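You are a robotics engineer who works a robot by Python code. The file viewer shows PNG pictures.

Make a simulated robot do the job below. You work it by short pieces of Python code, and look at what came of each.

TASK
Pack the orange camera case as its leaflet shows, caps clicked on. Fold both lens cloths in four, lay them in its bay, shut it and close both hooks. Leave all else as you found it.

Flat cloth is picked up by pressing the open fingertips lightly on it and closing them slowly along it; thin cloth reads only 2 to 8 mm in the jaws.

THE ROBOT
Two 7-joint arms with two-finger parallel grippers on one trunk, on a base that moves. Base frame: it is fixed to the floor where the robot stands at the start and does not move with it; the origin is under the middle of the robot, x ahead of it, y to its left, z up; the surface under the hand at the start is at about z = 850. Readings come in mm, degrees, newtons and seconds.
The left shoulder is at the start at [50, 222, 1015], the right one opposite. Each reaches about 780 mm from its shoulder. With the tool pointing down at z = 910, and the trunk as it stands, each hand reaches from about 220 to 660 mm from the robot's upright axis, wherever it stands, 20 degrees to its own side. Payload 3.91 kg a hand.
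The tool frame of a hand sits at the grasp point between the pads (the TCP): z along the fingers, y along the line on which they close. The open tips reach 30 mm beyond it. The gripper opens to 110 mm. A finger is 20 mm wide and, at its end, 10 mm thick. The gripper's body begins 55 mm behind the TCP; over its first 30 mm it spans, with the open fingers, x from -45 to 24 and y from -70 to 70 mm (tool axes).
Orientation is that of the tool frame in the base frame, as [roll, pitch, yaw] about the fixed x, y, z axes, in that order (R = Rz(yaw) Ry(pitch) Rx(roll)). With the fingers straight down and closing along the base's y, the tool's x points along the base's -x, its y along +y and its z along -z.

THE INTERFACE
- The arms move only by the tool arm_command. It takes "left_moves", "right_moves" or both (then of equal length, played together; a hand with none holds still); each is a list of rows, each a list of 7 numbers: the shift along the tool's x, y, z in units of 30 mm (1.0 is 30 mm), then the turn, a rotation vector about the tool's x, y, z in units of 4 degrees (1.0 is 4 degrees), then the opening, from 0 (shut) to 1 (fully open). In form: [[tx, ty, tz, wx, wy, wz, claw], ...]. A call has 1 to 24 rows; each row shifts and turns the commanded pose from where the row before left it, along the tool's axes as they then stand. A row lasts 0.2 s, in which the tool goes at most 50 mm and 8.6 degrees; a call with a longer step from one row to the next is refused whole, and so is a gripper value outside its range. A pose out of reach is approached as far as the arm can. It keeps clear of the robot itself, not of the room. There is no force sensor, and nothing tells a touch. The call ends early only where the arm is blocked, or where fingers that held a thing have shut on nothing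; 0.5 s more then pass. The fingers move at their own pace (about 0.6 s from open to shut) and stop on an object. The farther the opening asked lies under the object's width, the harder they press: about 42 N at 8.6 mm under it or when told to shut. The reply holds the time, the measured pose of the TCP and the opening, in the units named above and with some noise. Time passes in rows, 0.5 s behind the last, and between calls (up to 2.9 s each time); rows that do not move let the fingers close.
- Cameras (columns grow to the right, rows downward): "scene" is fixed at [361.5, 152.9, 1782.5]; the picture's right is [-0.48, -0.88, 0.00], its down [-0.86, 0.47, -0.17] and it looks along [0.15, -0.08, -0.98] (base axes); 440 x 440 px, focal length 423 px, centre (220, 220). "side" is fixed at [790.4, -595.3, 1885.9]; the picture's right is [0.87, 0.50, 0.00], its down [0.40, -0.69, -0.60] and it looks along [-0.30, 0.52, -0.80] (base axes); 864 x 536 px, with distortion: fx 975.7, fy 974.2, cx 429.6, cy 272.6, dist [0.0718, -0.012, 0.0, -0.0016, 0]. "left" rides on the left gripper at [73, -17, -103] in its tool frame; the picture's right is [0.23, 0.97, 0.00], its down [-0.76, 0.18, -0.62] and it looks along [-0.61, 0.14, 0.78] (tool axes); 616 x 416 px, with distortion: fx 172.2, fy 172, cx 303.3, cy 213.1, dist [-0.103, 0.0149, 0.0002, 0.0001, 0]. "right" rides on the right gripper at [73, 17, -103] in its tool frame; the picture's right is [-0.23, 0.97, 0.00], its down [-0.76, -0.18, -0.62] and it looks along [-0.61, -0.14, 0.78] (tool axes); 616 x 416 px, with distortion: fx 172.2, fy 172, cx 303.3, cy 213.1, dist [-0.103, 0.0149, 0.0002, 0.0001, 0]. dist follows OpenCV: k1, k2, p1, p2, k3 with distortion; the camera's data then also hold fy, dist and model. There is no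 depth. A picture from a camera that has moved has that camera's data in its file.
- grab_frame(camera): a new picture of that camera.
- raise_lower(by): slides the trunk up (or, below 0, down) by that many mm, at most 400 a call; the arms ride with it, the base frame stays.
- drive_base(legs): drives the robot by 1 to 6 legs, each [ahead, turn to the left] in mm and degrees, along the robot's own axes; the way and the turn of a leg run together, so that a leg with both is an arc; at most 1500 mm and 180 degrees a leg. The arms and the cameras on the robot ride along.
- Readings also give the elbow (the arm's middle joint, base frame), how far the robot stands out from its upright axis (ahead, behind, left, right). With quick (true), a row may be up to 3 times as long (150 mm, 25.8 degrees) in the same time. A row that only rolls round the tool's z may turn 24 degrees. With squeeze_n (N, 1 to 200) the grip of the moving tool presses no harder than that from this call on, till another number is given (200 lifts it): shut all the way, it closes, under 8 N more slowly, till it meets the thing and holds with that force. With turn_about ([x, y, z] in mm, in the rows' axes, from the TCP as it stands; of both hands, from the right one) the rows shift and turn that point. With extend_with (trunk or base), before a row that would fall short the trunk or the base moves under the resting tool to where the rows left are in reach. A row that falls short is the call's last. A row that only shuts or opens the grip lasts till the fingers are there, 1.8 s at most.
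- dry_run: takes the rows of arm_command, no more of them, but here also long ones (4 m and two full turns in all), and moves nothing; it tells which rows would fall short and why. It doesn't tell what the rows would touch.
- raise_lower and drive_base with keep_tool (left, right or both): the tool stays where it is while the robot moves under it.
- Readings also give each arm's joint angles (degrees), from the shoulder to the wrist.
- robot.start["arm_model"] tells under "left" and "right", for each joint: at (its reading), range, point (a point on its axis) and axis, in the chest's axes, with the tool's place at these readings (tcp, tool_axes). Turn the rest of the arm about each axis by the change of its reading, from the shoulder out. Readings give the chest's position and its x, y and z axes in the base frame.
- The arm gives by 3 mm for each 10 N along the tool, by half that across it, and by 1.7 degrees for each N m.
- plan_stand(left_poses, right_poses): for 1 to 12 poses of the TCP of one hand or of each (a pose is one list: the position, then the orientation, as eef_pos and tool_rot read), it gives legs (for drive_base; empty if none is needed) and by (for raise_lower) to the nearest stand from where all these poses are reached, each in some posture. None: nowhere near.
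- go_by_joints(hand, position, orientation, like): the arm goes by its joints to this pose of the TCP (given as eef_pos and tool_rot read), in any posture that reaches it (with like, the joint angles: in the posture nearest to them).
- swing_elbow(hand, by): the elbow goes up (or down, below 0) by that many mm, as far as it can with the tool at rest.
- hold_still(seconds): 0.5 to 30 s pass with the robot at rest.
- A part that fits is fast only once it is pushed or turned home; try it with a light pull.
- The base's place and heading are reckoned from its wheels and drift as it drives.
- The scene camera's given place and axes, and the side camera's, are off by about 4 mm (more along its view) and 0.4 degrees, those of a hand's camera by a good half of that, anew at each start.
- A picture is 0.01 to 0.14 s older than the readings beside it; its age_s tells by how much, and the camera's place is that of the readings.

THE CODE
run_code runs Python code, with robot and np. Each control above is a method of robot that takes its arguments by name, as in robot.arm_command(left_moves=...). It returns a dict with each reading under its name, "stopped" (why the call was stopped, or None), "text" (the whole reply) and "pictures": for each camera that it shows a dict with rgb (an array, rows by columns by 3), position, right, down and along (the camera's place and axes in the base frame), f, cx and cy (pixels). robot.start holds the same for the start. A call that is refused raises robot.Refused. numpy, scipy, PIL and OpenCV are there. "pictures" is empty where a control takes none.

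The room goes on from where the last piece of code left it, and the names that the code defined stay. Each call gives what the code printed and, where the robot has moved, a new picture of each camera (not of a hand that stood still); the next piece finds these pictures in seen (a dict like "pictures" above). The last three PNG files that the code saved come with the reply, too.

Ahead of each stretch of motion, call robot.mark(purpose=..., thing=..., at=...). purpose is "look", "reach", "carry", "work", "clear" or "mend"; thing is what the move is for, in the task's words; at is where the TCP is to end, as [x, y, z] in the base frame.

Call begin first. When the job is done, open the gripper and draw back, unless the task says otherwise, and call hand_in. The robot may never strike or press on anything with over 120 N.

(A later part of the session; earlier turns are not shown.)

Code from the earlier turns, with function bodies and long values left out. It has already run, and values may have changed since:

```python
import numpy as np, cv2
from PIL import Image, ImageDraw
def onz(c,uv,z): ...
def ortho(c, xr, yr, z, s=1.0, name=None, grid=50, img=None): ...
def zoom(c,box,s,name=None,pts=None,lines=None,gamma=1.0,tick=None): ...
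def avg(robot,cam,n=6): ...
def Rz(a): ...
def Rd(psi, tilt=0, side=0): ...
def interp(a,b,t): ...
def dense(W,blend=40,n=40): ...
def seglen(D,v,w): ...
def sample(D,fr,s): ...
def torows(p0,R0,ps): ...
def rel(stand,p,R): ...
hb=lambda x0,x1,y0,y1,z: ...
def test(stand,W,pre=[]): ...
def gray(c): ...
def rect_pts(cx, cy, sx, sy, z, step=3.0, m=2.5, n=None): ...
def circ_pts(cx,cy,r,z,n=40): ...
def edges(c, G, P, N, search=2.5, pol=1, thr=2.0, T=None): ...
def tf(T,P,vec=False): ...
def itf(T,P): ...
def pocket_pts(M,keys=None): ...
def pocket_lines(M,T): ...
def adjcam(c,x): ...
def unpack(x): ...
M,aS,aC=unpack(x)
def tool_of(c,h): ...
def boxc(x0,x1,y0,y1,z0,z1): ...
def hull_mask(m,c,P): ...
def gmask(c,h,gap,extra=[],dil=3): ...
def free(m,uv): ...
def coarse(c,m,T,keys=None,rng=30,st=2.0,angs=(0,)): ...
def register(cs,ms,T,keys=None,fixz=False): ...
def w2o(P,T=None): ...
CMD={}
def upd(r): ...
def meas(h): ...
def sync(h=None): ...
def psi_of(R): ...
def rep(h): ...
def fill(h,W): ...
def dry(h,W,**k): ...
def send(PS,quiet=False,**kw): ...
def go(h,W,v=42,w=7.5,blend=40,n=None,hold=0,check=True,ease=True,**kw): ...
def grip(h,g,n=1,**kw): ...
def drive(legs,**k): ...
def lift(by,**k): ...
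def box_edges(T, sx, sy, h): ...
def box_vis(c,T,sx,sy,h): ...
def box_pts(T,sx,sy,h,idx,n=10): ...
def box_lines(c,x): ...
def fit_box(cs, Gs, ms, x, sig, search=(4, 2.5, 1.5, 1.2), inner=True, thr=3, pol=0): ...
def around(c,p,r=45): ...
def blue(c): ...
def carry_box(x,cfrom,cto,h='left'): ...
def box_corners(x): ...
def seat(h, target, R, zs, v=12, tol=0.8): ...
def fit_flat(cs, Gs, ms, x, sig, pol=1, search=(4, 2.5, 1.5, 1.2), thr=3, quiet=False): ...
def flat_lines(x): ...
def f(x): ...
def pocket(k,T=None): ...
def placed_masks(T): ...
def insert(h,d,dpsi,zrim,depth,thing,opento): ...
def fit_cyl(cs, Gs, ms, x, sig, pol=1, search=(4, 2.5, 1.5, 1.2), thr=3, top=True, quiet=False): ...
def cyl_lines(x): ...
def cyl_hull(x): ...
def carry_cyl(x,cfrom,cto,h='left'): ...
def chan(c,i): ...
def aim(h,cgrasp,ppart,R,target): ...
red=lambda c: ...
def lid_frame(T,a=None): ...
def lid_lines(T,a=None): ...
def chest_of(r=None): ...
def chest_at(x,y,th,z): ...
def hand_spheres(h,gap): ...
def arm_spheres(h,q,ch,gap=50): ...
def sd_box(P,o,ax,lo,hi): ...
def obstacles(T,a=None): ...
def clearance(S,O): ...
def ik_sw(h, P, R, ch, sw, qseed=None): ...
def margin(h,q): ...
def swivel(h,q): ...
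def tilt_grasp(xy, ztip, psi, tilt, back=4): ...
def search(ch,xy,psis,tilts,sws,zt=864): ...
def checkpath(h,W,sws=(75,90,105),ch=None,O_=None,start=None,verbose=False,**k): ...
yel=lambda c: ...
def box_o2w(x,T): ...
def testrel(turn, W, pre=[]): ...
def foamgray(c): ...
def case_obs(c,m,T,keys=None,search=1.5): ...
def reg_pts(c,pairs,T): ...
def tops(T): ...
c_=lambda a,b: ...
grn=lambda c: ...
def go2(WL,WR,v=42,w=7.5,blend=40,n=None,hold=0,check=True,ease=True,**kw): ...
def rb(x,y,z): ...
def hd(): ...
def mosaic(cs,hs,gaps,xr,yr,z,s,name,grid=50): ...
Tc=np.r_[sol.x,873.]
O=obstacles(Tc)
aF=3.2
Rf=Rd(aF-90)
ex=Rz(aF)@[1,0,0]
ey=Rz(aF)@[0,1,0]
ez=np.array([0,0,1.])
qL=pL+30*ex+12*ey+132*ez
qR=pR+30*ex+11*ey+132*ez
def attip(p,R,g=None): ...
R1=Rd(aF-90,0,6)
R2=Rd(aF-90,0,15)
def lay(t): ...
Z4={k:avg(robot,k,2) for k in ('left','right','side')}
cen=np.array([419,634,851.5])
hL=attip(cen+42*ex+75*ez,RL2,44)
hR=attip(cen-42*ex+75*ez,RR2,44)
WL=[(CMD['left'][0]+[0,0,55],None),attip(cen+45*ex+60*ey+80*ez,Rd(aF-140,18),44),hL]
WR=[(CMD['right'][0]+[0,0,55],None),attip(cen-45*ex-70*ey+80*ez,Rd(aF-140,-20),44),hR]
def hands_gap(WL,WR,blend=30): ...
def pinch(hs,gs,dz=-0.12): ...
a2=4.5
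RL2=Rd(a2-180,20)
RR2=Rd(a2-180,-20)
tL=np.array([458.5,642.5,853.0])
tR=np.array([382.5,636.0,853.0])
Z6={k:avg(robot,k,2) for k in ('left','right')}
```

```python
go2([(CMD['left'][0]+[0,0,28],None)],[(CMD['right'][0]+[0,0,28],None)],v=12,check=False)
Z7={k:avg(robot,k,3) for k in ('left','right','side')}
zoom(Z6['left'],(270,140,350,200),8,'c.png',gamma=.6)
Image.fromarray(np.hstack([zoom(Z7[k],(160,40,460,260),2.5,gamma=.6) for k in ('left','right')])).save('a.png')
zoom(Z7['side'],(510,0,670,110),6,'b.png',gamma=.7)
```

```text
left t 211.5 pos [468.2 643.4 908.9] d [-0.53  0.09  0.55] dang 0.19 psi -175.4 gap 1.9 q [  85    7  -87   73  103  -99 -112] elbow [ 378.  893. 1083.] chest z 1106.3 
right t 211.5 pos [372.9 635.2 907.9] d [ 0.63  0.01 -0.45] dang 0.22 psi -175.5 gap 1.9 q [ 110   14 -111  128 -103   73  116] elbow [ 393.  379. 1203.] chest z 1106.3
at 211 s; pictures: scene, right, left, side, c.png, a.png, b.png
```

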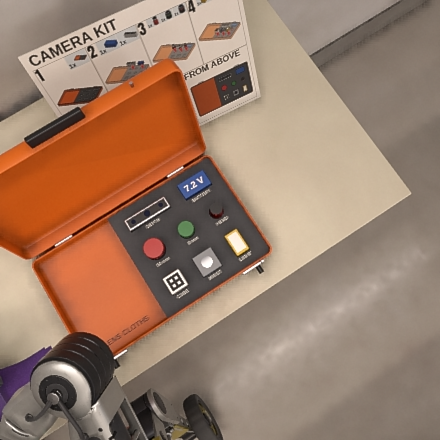

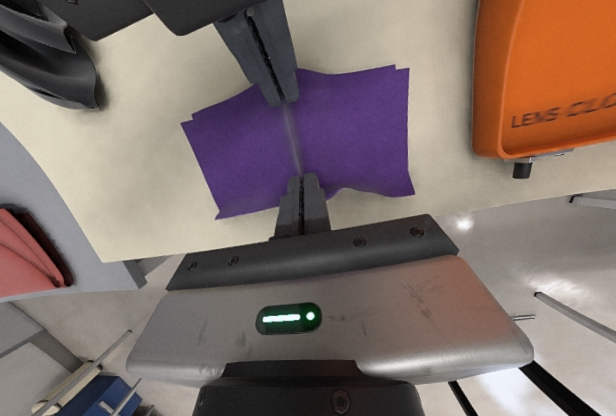

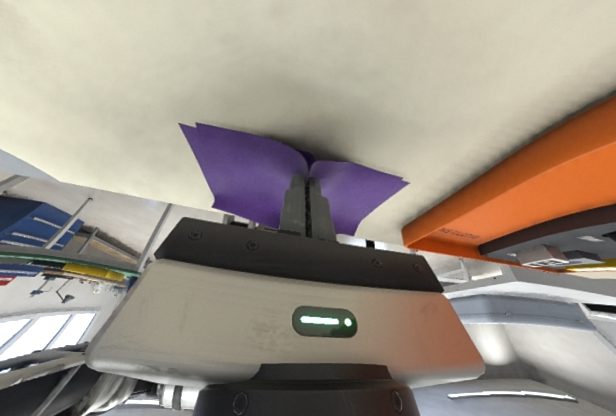

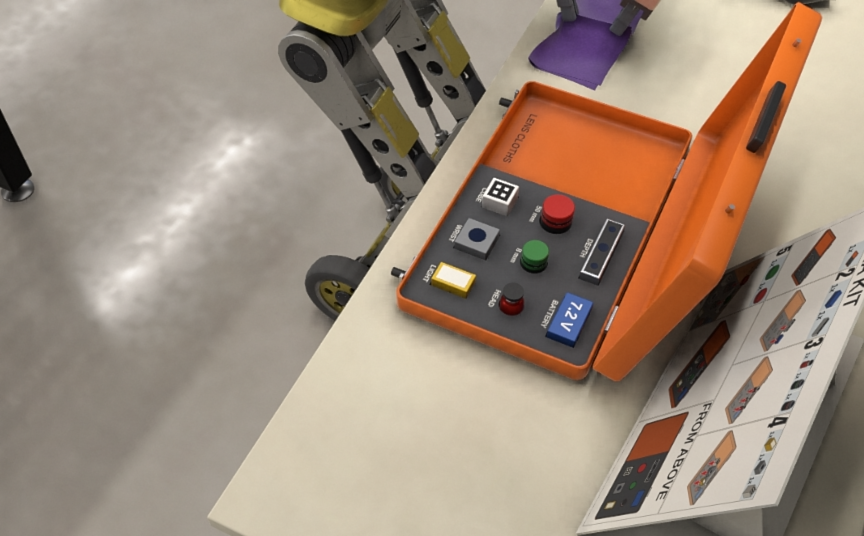

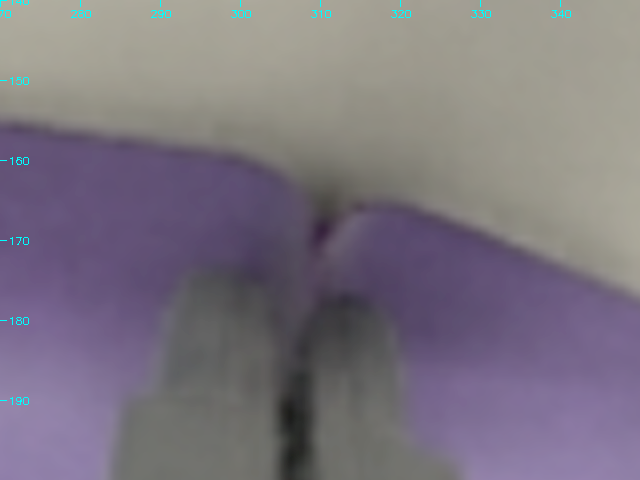

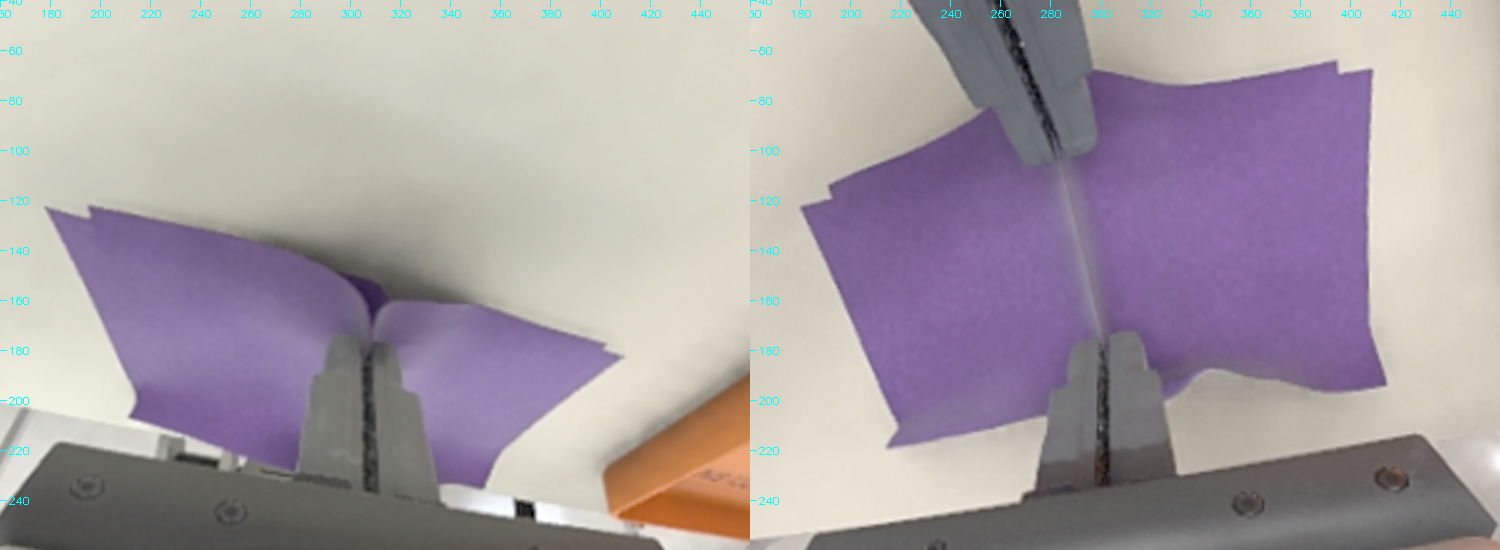

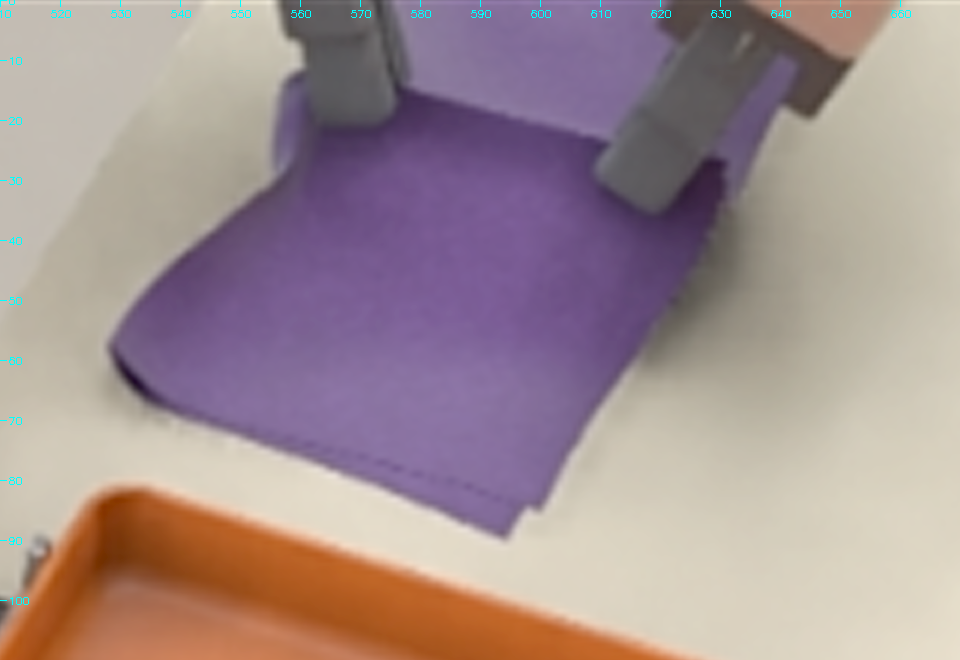

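```python
robot.mark(purpose='mend',thing='purple lens cloth',at=[float(v) for v in attip(tL,RL2)[0]])
go2([attip(tL+[0,0,1],RL2)],[attip(tR+[0,0,1],RR2)],v=12,check=False)
send({h:[(CMD[h][0],CMD[h][1],46)] for h in ('left','right')})
RL3=Rd(a2-180,12);RR3=Rd(a2-180,-22)
tL3=np.array([461.0,642.7,851.0]);tR3=np.array([379.5,635.8,852.3])
WL=[attip(tL+[0,0,16],RL2,46),attip(tL3+[0,0,24],RL3,70)];WR=[attip(tR+[0,0,16],RR2,46),attip(tR3+[0,0,24],RR3,70)]
print(hands_gap(WL,WR).min())
go2(WL,WR,v=12,blend=4,check=True)
Z8={k:avg(robot,k,3) for k in ('left','right','side')}
Image.fromarray(np.hstack([zoom(Z8[k],(140,30,480,260),2.3,gamma=.6) for k in ('left','right')])).save('a.png')
zoom(Z8['side'],(510,0,670,110),6,'b.png',gamma=.7)
```

```text
left t 212.8 pos [468.2 643.1 883.7] d [-0.53 -0.21  1.51] dang 0.19 psi -175.4 gap 1.9 q [  83    7  -88   72  101  -97 -113] elbow [ 377.  891. 1069.] chest z 1106.5 
right t 212.8 pos [372.3 635.2 883.1] d [0.03 0.01 0.91] dang 0.19 psi -175.5 gap 1.9 q [ 107   12 -114  128 -108   72  118] elbow [ 399.  386. 1186.] chest z 1106.5 
left t 217.9 pos [468.3 643.5 883.8] d [-0.43  0.19  1.61] dang 0.14 psi -175.5 gap 45.4 q [  83    7  -88   72  101  -97 -113] elbow [ 377.  892. 1069.] chest z 1106.4 
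right t 217.9 pos [372.2 635.8 883.1] d [-0.07  0.61  0.91] dang 0.28 psi -175.5 gap 46.2 q [ 107   12 -114  128 -108   72  118] elbow [ 399.  386. 1186.] chest z 1106.4 
24.0
left t 219.2 pos [467.  643.7 904.4] d [-0.22  0.51  0.06] dang 0.26 psi -175.4 gap 70.2 q [  86    9  -87   81   97  -95 -107] elbow [ 377.   906.  1085.1] chest z 1106.7 
right t 219.2 pos [368.3 635.1 903.8] d [ 0.    0.18 -0.32] dang 0.14 psi -175.5 gap 69.7 q [ 111   12 -112  130 -106   74  120] elbow [ 394.  388. 1204.] chest z 1106.7
at 219 s; pictures: scene, right, left, side, a.png, b.png
```

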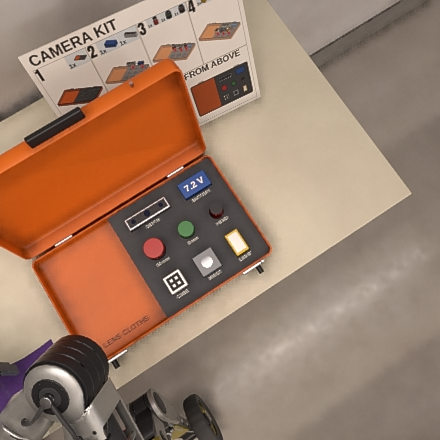

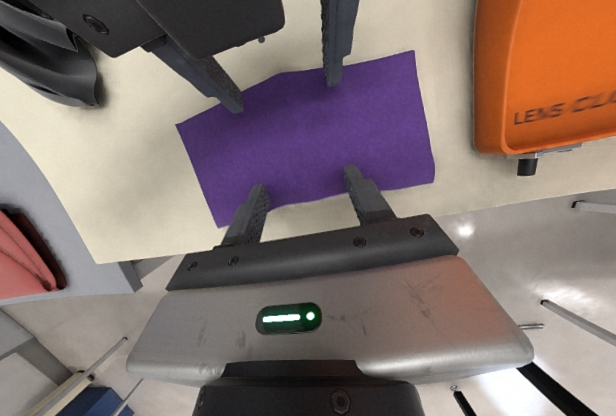

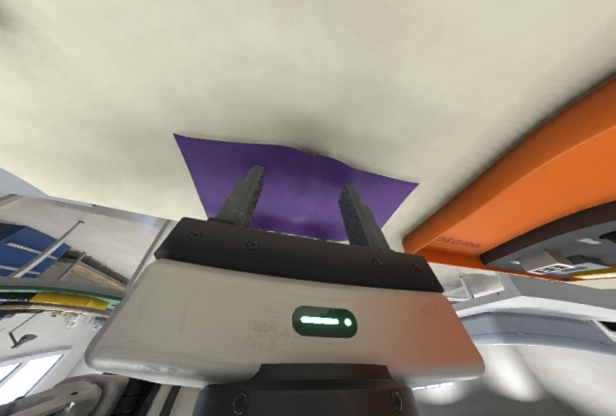

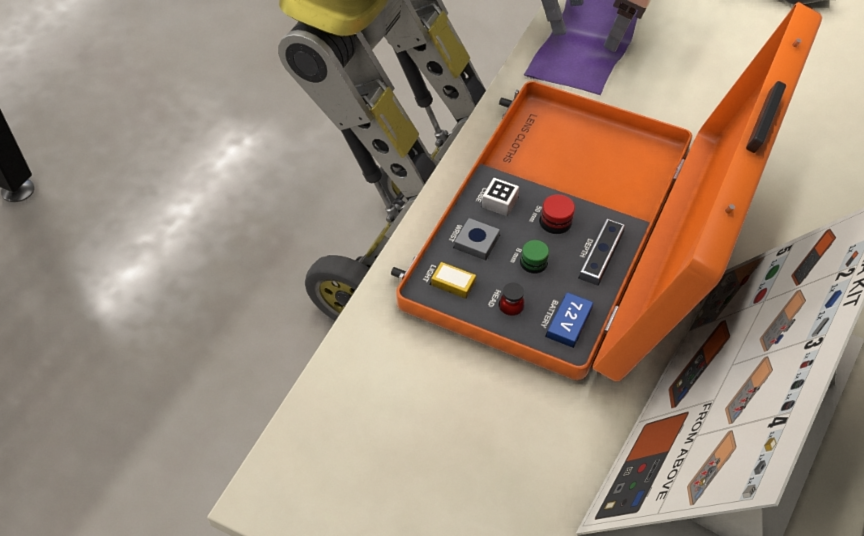

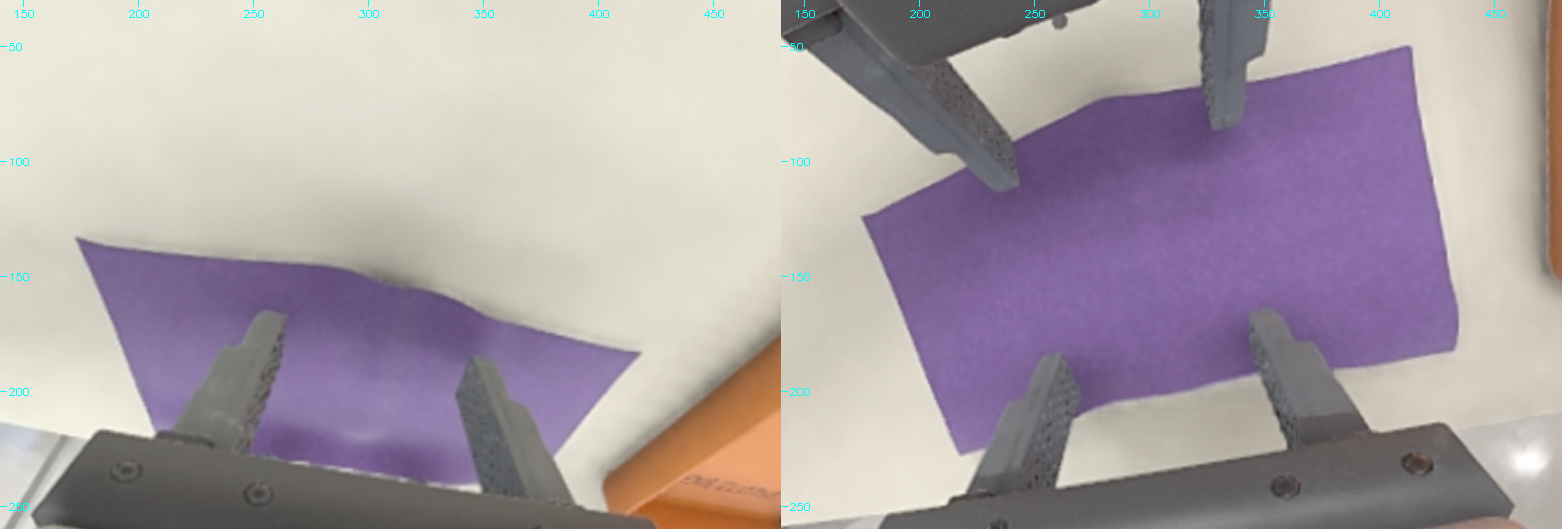

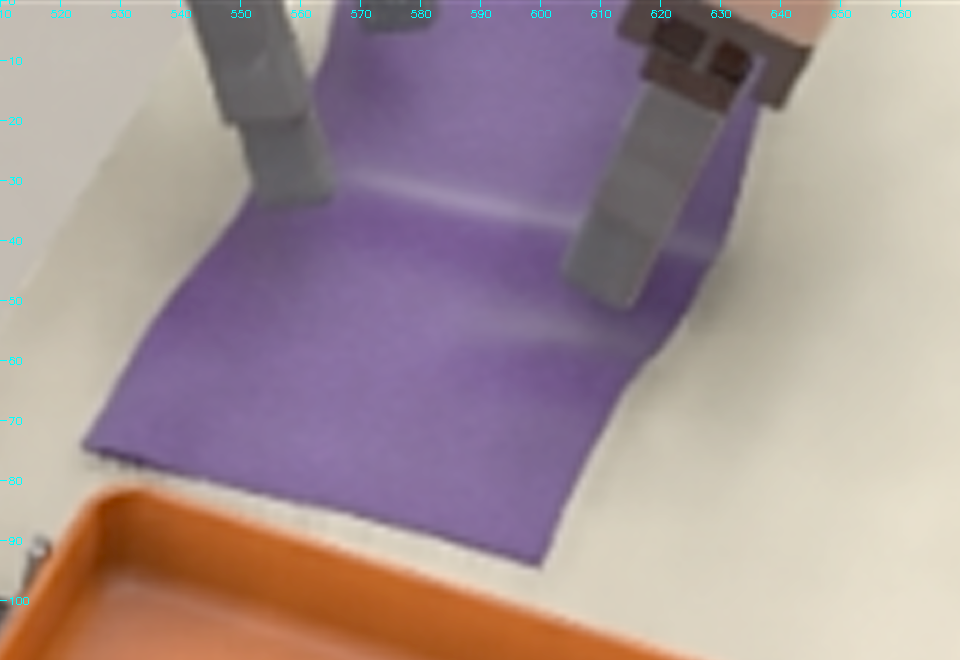

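```python
import inspect
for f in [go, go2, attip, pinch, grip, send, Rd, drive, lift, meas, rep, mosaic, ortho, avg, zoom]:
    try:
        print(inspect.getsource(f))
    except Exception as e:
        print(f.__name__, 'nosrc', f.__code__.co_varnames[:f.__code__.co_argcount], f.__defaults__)
print(CMD)
from PIL import Image
for c in ['side','left','right']:
    r=robot.grab_frame(camera=c)
    Image.fromarray(r['pictures'][c]['rgb']).save(f'/tmp/{c}.png')
print(r['text'])
```

```text
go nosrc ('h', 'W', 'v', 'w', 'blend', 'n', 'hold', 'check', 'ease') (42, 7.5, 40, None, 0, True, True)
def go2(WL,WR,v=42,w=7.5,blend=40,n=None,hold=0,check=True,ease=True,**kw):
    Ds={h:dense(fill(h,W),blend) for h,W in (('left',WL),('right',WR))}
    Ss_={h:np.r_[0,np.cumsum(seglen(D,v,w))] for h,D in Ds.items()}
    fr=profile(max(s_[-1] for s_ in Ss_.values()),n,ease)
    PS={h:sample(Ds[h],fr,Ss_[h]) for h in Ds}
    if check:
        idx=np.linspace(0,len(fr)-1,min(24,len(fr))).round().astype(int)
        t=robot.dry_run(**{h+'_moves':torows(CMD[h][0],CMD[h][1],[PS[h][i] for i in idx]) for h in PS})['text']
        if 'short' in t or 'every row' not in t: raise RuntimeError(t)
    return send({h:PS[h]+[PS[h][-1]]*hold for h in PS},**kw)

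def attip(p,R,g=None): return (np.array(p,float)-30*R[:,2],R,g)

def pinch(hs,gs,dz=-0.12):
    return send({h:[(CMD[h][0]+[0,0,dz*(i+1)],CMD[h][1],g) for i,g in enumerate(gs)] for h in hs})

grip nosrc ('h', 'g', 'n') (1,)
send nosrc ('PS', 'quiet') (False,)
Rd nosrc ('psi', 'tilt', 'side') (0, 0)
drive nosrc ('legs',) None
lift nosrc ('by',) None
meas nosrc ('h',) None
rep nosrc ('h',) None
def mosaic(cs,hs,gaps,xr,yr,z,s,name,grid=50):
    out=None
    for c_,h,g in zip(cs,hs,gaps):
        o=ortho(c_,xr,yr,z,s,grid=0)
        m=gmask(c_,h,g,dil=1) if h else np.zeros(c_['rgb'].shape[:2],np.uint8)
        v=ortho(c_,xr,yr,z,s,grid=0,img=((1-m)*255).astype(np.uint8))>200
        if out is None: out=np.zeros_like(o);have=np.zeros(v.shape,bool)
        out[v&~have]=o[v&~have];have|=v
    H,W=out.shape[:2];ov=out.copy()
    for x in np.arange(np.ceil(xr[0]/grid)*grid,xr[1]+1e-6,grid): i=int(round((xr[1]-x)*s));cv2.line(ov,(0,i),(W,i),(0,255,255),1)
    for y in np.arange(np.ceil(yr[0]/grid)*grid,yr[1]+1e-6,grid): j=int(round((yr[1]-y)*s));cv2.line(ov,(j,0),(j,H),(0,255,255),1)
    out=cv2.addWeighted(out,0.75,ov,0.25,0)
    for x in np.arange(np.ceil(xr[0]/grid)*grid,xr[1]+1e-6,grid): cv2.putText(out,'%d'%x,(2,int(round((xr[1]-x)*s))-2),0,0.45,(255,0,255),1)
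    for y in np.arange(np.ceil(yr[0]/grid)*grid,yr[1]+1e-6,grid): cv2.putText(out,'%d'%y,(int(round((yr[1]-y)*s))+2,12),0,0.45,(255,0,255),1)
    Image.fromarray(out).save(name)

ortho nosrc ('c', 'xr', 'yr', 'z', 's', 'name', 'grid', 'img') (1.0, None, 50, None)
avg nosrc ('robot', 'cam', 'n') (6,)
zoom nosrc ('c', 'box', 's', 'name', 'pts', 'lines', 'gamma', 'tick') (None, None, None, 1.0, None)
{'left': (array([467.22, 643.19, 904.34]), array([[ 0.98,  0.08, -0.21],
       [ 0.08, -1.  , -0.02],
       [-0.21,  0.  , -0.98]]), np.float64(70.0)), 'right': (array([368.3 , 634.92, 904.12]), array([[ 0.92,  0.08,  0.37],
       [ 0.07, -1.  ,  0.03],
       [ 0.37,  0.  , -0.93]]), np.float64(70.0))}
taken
at 219 s; pictures: side.png, left.png, right.png
```

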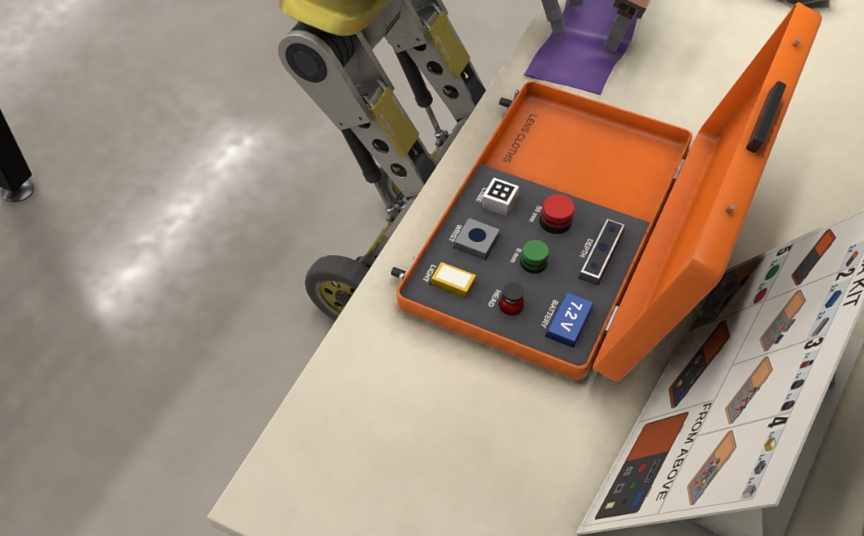

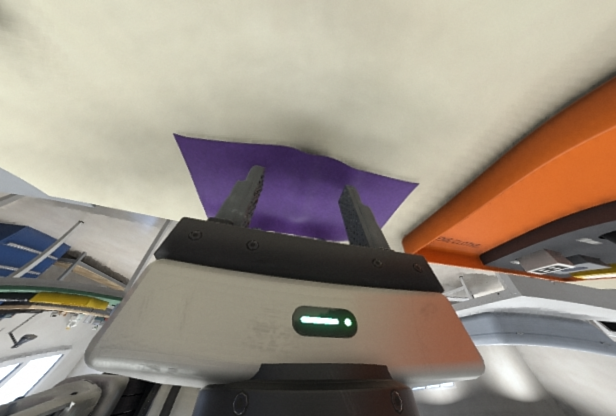

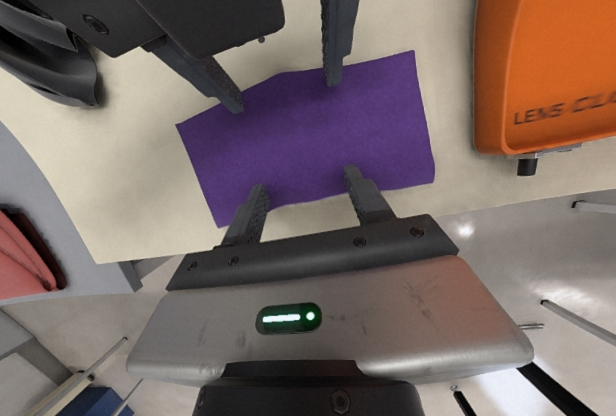

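```python
robot.mark(purpose='reach',thing='purple lens cloth',at=[float(v) for v in attip(tL3,RL3,70)[0]])
r=go2([attip(tL3,RL3,70)],[attip(tR3,RR3,70)],v=8,check=False)
print(meas('left'),CMD['left'][0]);print(meas('right'),CMD['right'][0])
robot.mark(purpose='work',thing='purple lens cloth',at=[float(v) for v in attip(tL3,RL3,70)[0]])
r=pinch(['left','right'],[58,46,34,22,10,0],dz=-0.05)
print(r['text'])
```

```text
left t 220.5 pos [466.8 643.5 883.4] d [-0.42  0.31  3.06] dang 0.28 psi -175.5 gap 70.2 q [  84    9  -89   80   96  -92 -108] elbow [ 376.  905. 1078.] chest z 1107.3 
right t 220.5 pos [368.3 635.3 883. ] d [0.   0.38 2.88] dang 0.34 psi -175.6 gap 69.7 q [ 108   11 -115  129 -110   73  121] elbow [ 399.  394. 1190.] chest z 1107.3 
(array([466.8, 643.5, 883.4]), array([[ 0.98,  0.08, -0.2 ],
       [ 0.08, -1.  , -0.02],
       [-0.2 ,  0.  , -0.98]]), 70.2) [467.22 643.19 880.34]
(array([368.3, 635.3, 883. ]), array([[ 0.92,  0.08,  0.38],
       [ 0.07, -1.  ,  0.03],
       [ 0.38,  0.  , -0.93]]), 69.7) [368.3  634.92 880.12]
left t 233.1 pos [467.  642.5 883.4] d [-0.22 -0.69  3.36] dang 0.16 psi -175.6 gap 2.7 q [  84    9  -89   80   96  -93 -108] elbow [ 376.  903. 1077.] chest z 1106.8 
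right t 233.1 pos [368.4 635.  883.5] d [0.1  0.08 3.68] dang 0.41 psi -175.5 gap 6.2 q [ 108   11 -114  129 -110   73  121] elbow [ 399.  393. 1189.] chest z 1106.8 
time: 233.1
left_eef_pos: [467.0, 642.5, 883.4]
left_tool_rot: [-179.9, 12.0, 4.4]
left_finger_gap: 2.7
left_joint angles: [84.2, 8.9, -89.4, 79.7, 95.9, -92.6, -108.4]
left_elbow: [376.0, 903.0, 1077.0]
right_eef_pos: [368.4, 635.0, 883.5]
right_tool_rot: [179.9, -22.4, 4.5]
right_finger_gap: 6.2
right_joint angles: [107.8, 11.1, -114.5, 129.0, -110.1, 73.4, 121.3]
right_elbow: [399.0, 393.0, 1189.0]
left joints allow a turn about the tool's z of: [60.0, -280.0]
right joints allow a turn about the tool's z of: [70.0, -300.0]
trunk travel left (down, up): [-348.0, 135.0]
robot x, y, heading: [46.6, 632.5, 3.8]
stands out: [540.0, 290.0, 300.0, 330.0]
chest position: [47.4, 631.5, 1106.8]
chest axes: [[0.9978, 0.0666, 0.0011], [-0.0666, 0.9978, 0.0001], [-0.0011, -0.0002, 1.0]]
at 233 s; pictures: scene, right, left, side
```

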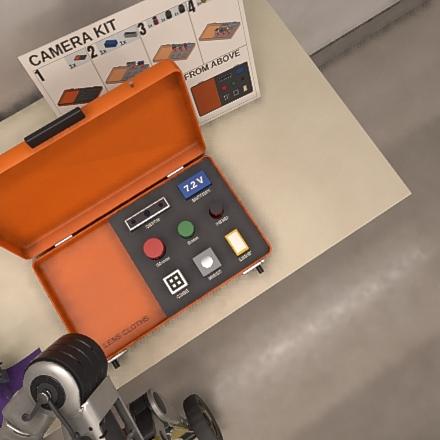

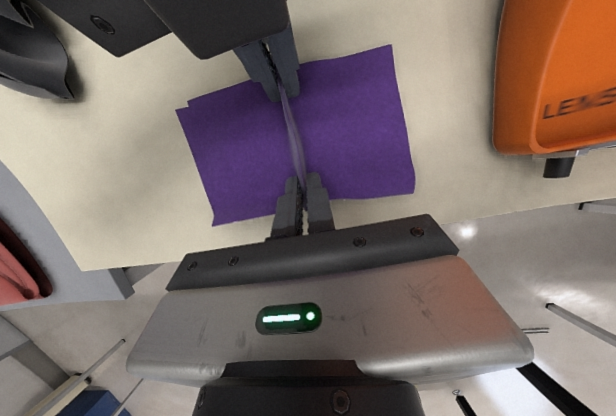

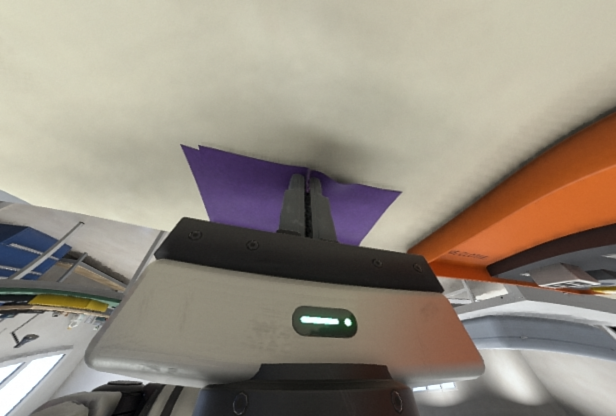

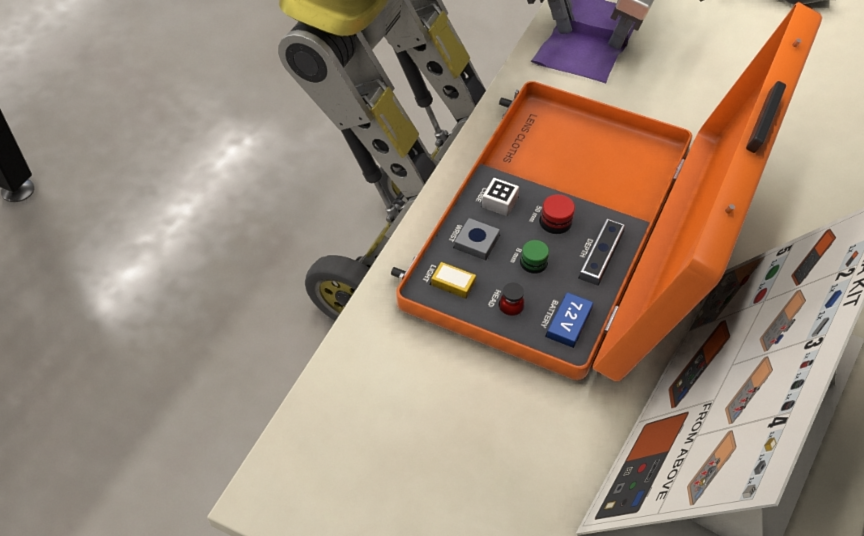

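```python
robot.mark(purpose='carry',thing='purple lens cloth',at=[float(v) for v in CMD['left'][0]+[0,0,40]])
r=go2([(CMD['left'][0]+[0,0,40],RL3,0)],[(CMD['right'][0]+[0,0,40],RR3,0)],v=14,check=False)
cl=avg(robot,'left',4);cr=avg(robot,'right',4)
zoom(cl,(170,110,430,270),4,'/tmp/a.png',gamma=0.7)
zoom(cr,(160,20,440,250),3,'/tmp/b.png',gamma=0.7)
```

```text
left t 234.5 pos [466.6 643.  920.7] d [-0.62 -0.19  0.66] dang 0.22 psi -175.5 gap 2.7 q [  88    9  -86   80   98  -96 -107] elbow [ 378.  904. 1094.] chest z 1106.2 
right t 234.5 pos [368.1 634.7 920.2] d [-0.2  -0.22  0.38] dang 0.10 psi -175.5 gap 3.0 q [ 113   13 -110  130 -102   74  118] elbow [ 389.  382. 1213.] chest z 1106.2
at 235 s; pictures: scene, right, left, side, a.png, b.png
```

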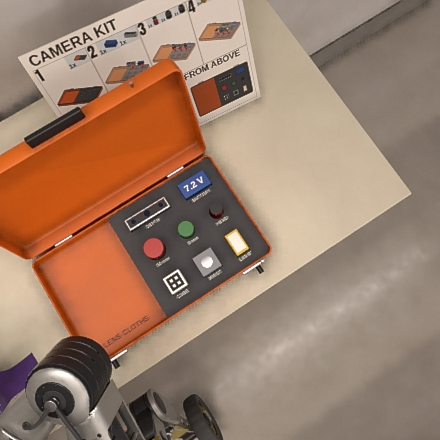

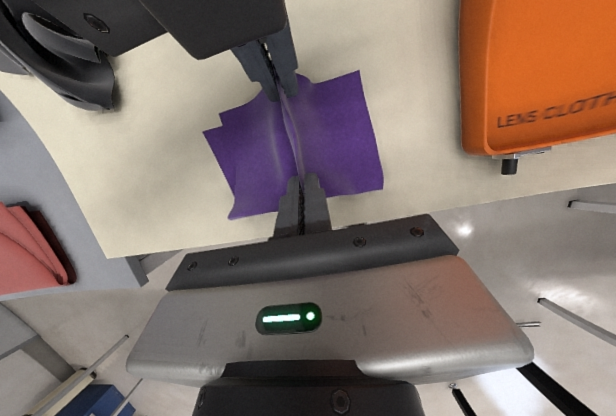

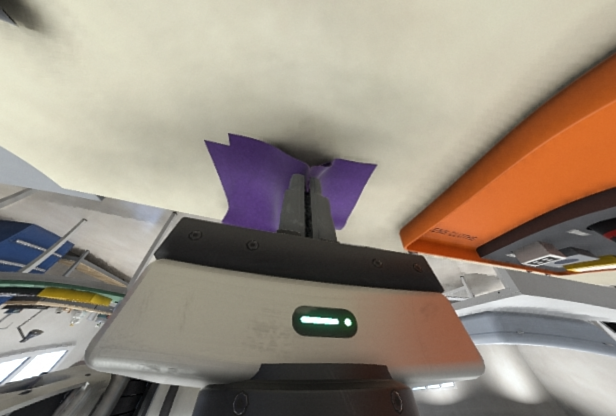

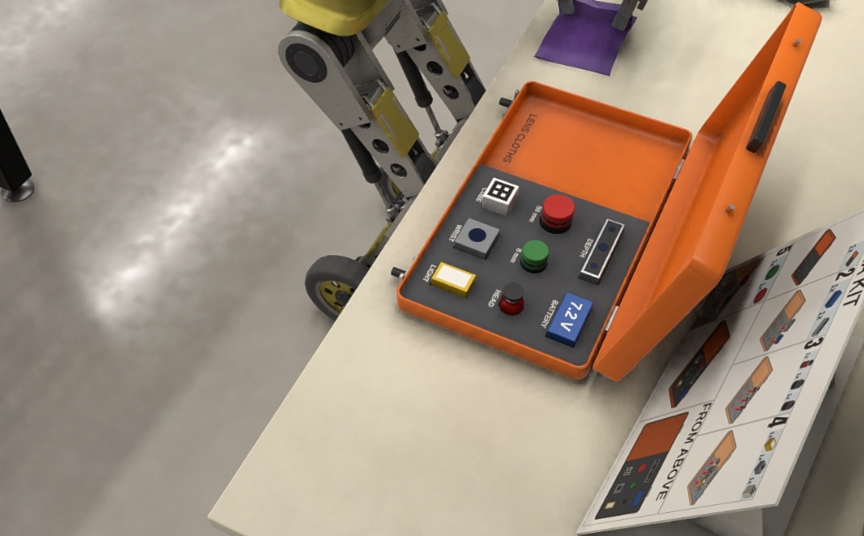

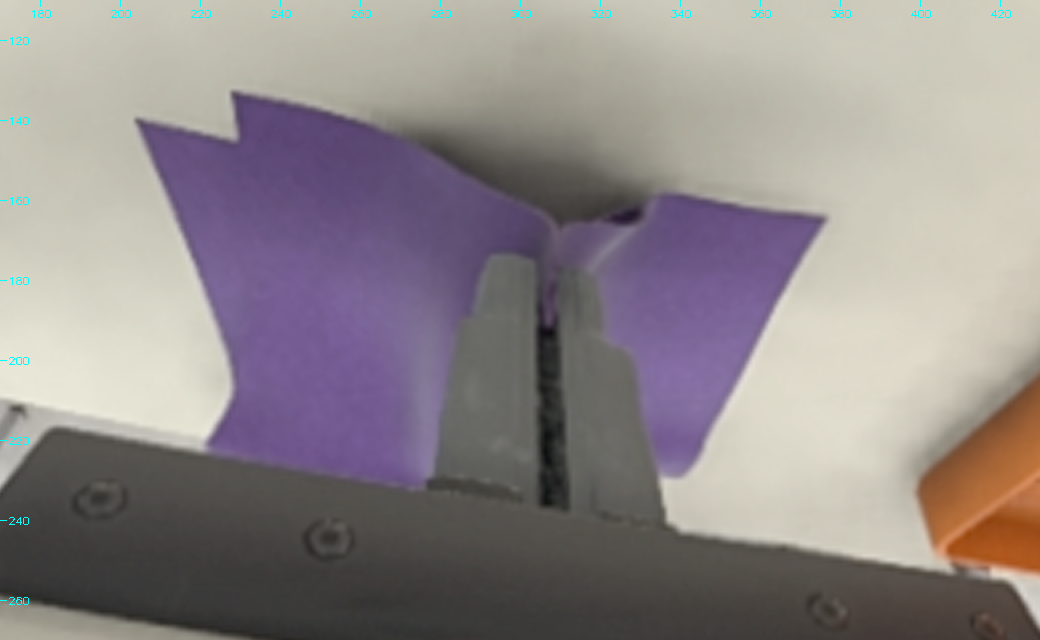

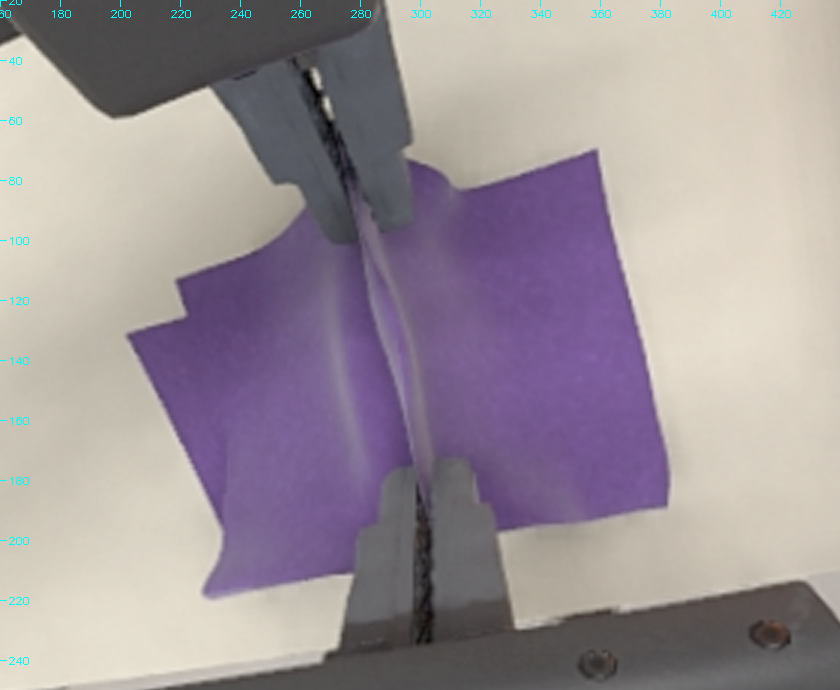

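```python
robot.mark(purpose='work',thing='purple lens cloth',at=[float(v) for v in CMD['left'][0]+[0,0,105]])
r=go2([(CMD['left'][0]+[0,0,105],RL3,0)],[(CMD['right'][0]+[0,0,105],RR3,0)],v=18,check=True)
cl=avg(robot,'left',4);cr=avg(robot,'right',4)
zoom(cl,(200,110,420,270),4,'/tmp/a.png',gamma=0.7)
zoom(cr,(180,20,420,250),3,'/tmp/b.png',gamma=0.7)
```

```text
left t 237.1 pos [ 466.6  643.3 1025.2] d [-0.62  0.11  0.16] dang 0.22 psi -175.5 gap 2.7 q [ 100    8  -84   77  110 -103 -107] elbow [ 374.  897. 1161.] chest z 1106.0 
right t 237.1 pos [ 368.2  634.4 1024.9] d [-0.1  -0.52  0.08] dang 0.00 psi -175.5 gap 3.0 q [124  18 -97 126 -83  81 106] elbow [ 359.  354. 1264.] chest z 1106.0
at 238 s; pictures: scene, right, left, side, a.png, b.png
```

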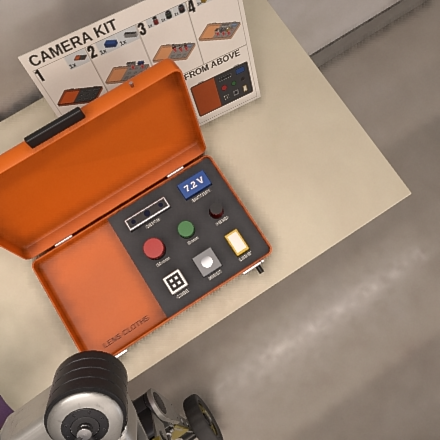

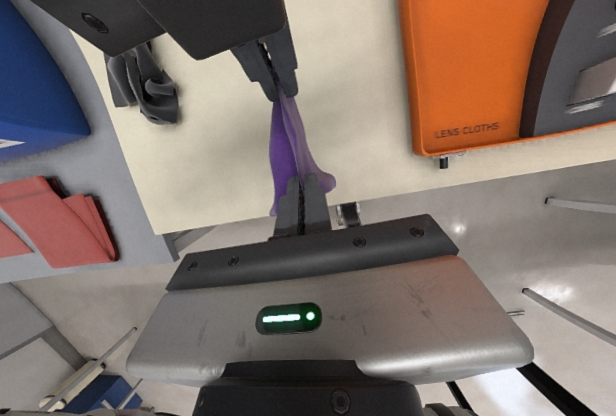

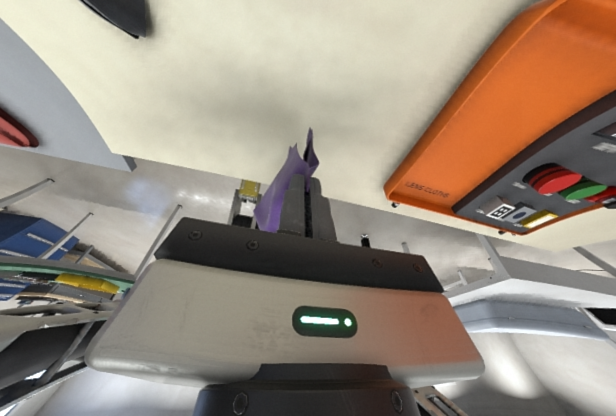

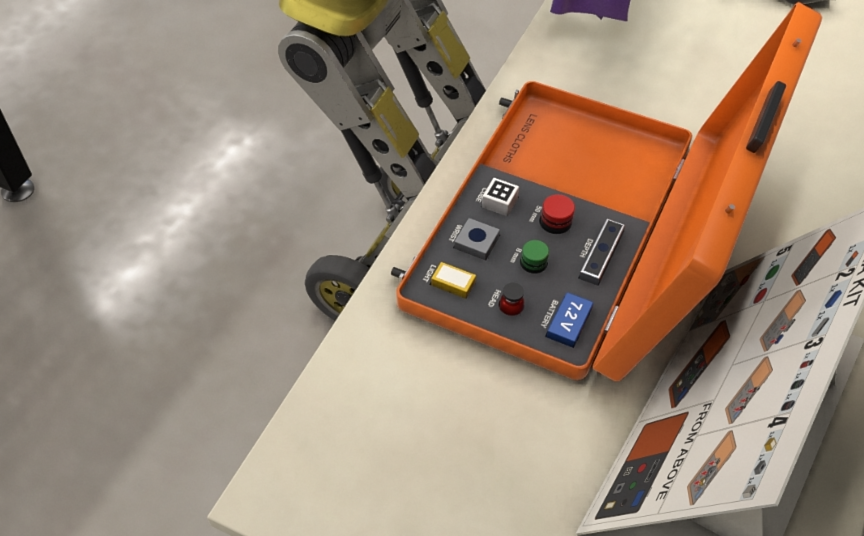

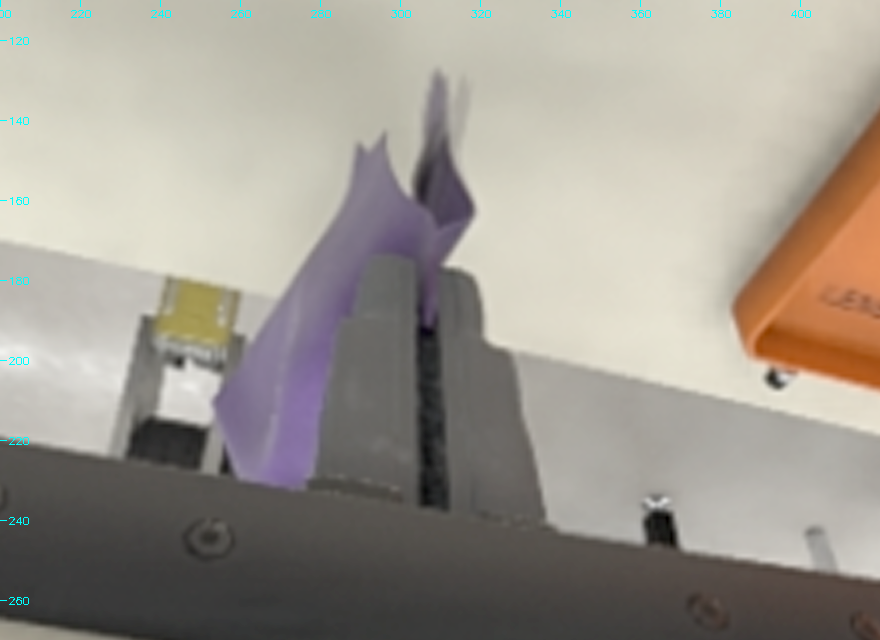

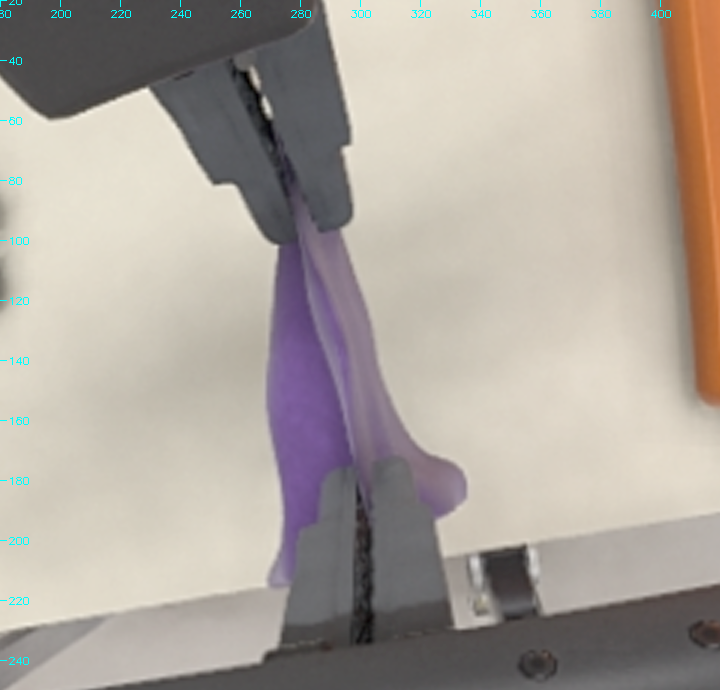

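```python
cs=avg(robot,'side',4)
zoom(cs,(500,0,700,110),5,'/tmp/a.png',gamma=0.8)
cl=avg(robot,'left',4);cr=avg(robot,'right',4)
zoom(cl,(230,110,380,250),5,'/tmp/b.png',gamma=0.7)
zoom(cr,(220,60,380,250),4,'/tmp/c.png',gamma=0.7)
```

```text
at 238 s; pictures: a.png, b.png, c.png
```

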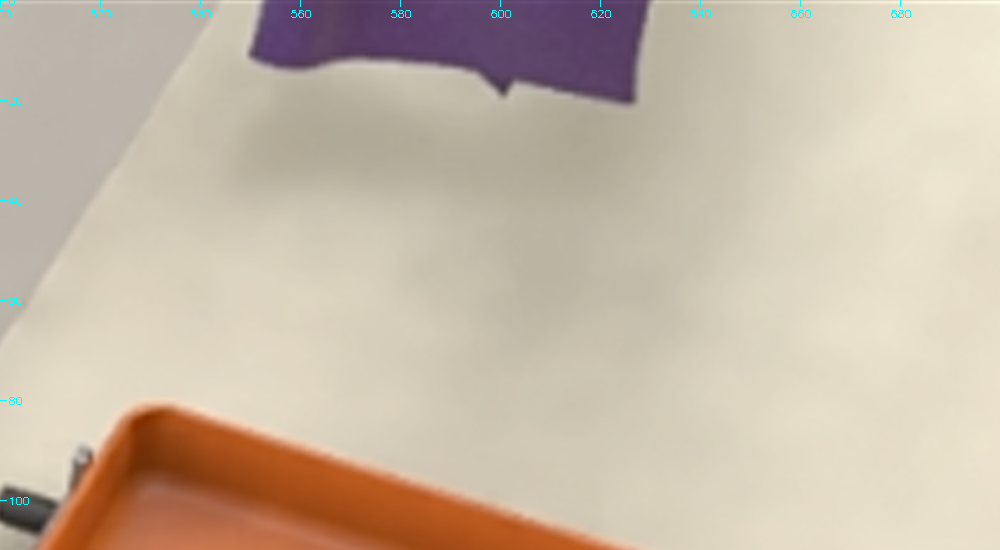

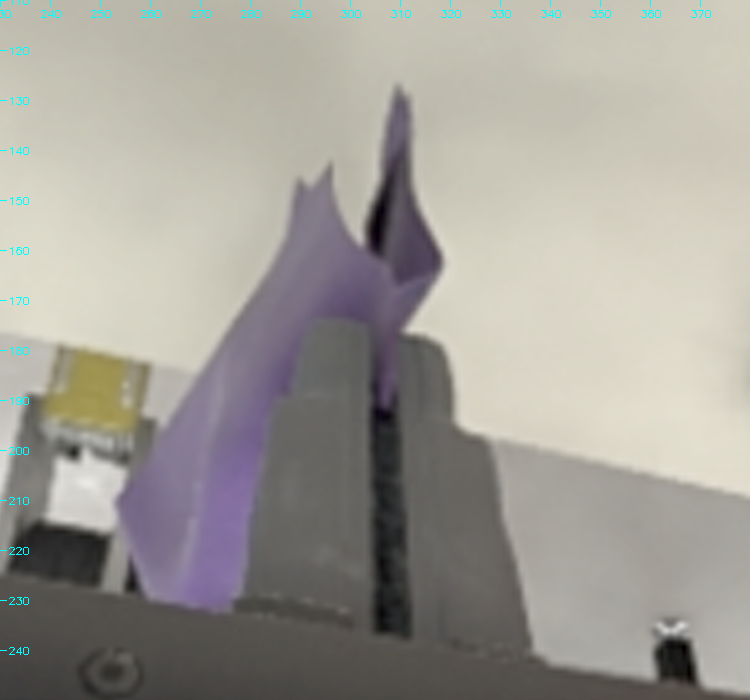

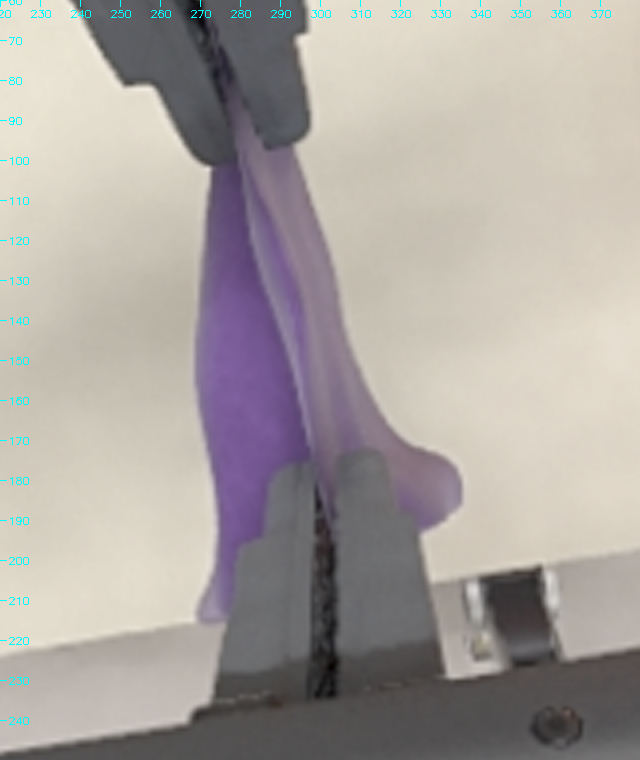

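```python
csa=adjcam(cs,aS)
def ray(c,uv):
    p0=np.array(c['position'],float);p1=onz(c,uv,p0[2]-100);d=np.array(p1,float).ravel()-p0;return p0,d/np.linalg.norm(d)
def side_ray(uv,c=None):
    p,d=ray(csa if c is None else c,uv);a=w2o(p,Tc);b=w2o(p+1000*d,Tc);a=np.ravel(a);b=np.ravel(b);return a,(b-a)/1000
def meet(rs):
    A=sum(np.eye(3)-np.outer(d,d) for p,d in rs);b=sum((np.eye(3)-np.outer(d,d))@p for p,d in rs);X=np.linalg.solve(A,b)
    return X.round(1),[round(float(np.linalg.norm(np.cross(X-p,d))),1) for p,d in rs]
print('A',meet([side_ray((627,20.5)),ray(cl,(309.5,126.5))]))
print('B',meet([side_ray((601,19)),ray(cl,(296,142))]),meet([side_ray((601,19)),ray(cl,(290,145))]))
print('C',meet([side_ray((550,11)),ray(cr,(333,183))]))
print('D',meet([ray(cl,(253,210)),ray(cr,(271,214))]))
print(tf(Tc,np.array([[0,224,0],[-121,131,0],[121,317,0],[-121,317,0],[121,131,0]])))
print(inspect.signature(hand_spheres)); print(hand_spheres('left',3).round())
print(O if len(str(O))<2500 else type(O))
```

```text
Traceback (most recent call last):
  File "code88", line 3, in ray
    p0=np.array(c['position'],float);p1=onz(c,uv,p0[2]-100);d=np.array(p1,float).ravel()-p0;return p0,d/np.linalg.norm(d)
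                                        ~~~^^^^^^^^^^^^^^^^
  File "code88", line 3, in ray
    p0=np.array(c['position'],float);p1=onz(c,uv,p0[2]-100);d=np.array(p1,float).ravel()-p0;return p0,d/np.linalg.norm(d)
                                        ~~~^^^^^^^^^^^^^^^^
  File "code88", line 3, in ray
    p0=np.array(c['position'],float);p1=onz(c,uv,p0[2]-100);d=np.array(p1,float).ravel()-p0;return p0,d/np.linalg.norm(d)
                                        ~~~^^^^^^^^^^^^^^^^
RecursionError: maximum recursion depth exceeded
at 238 s; pictures: none, as the robot has not moved
```

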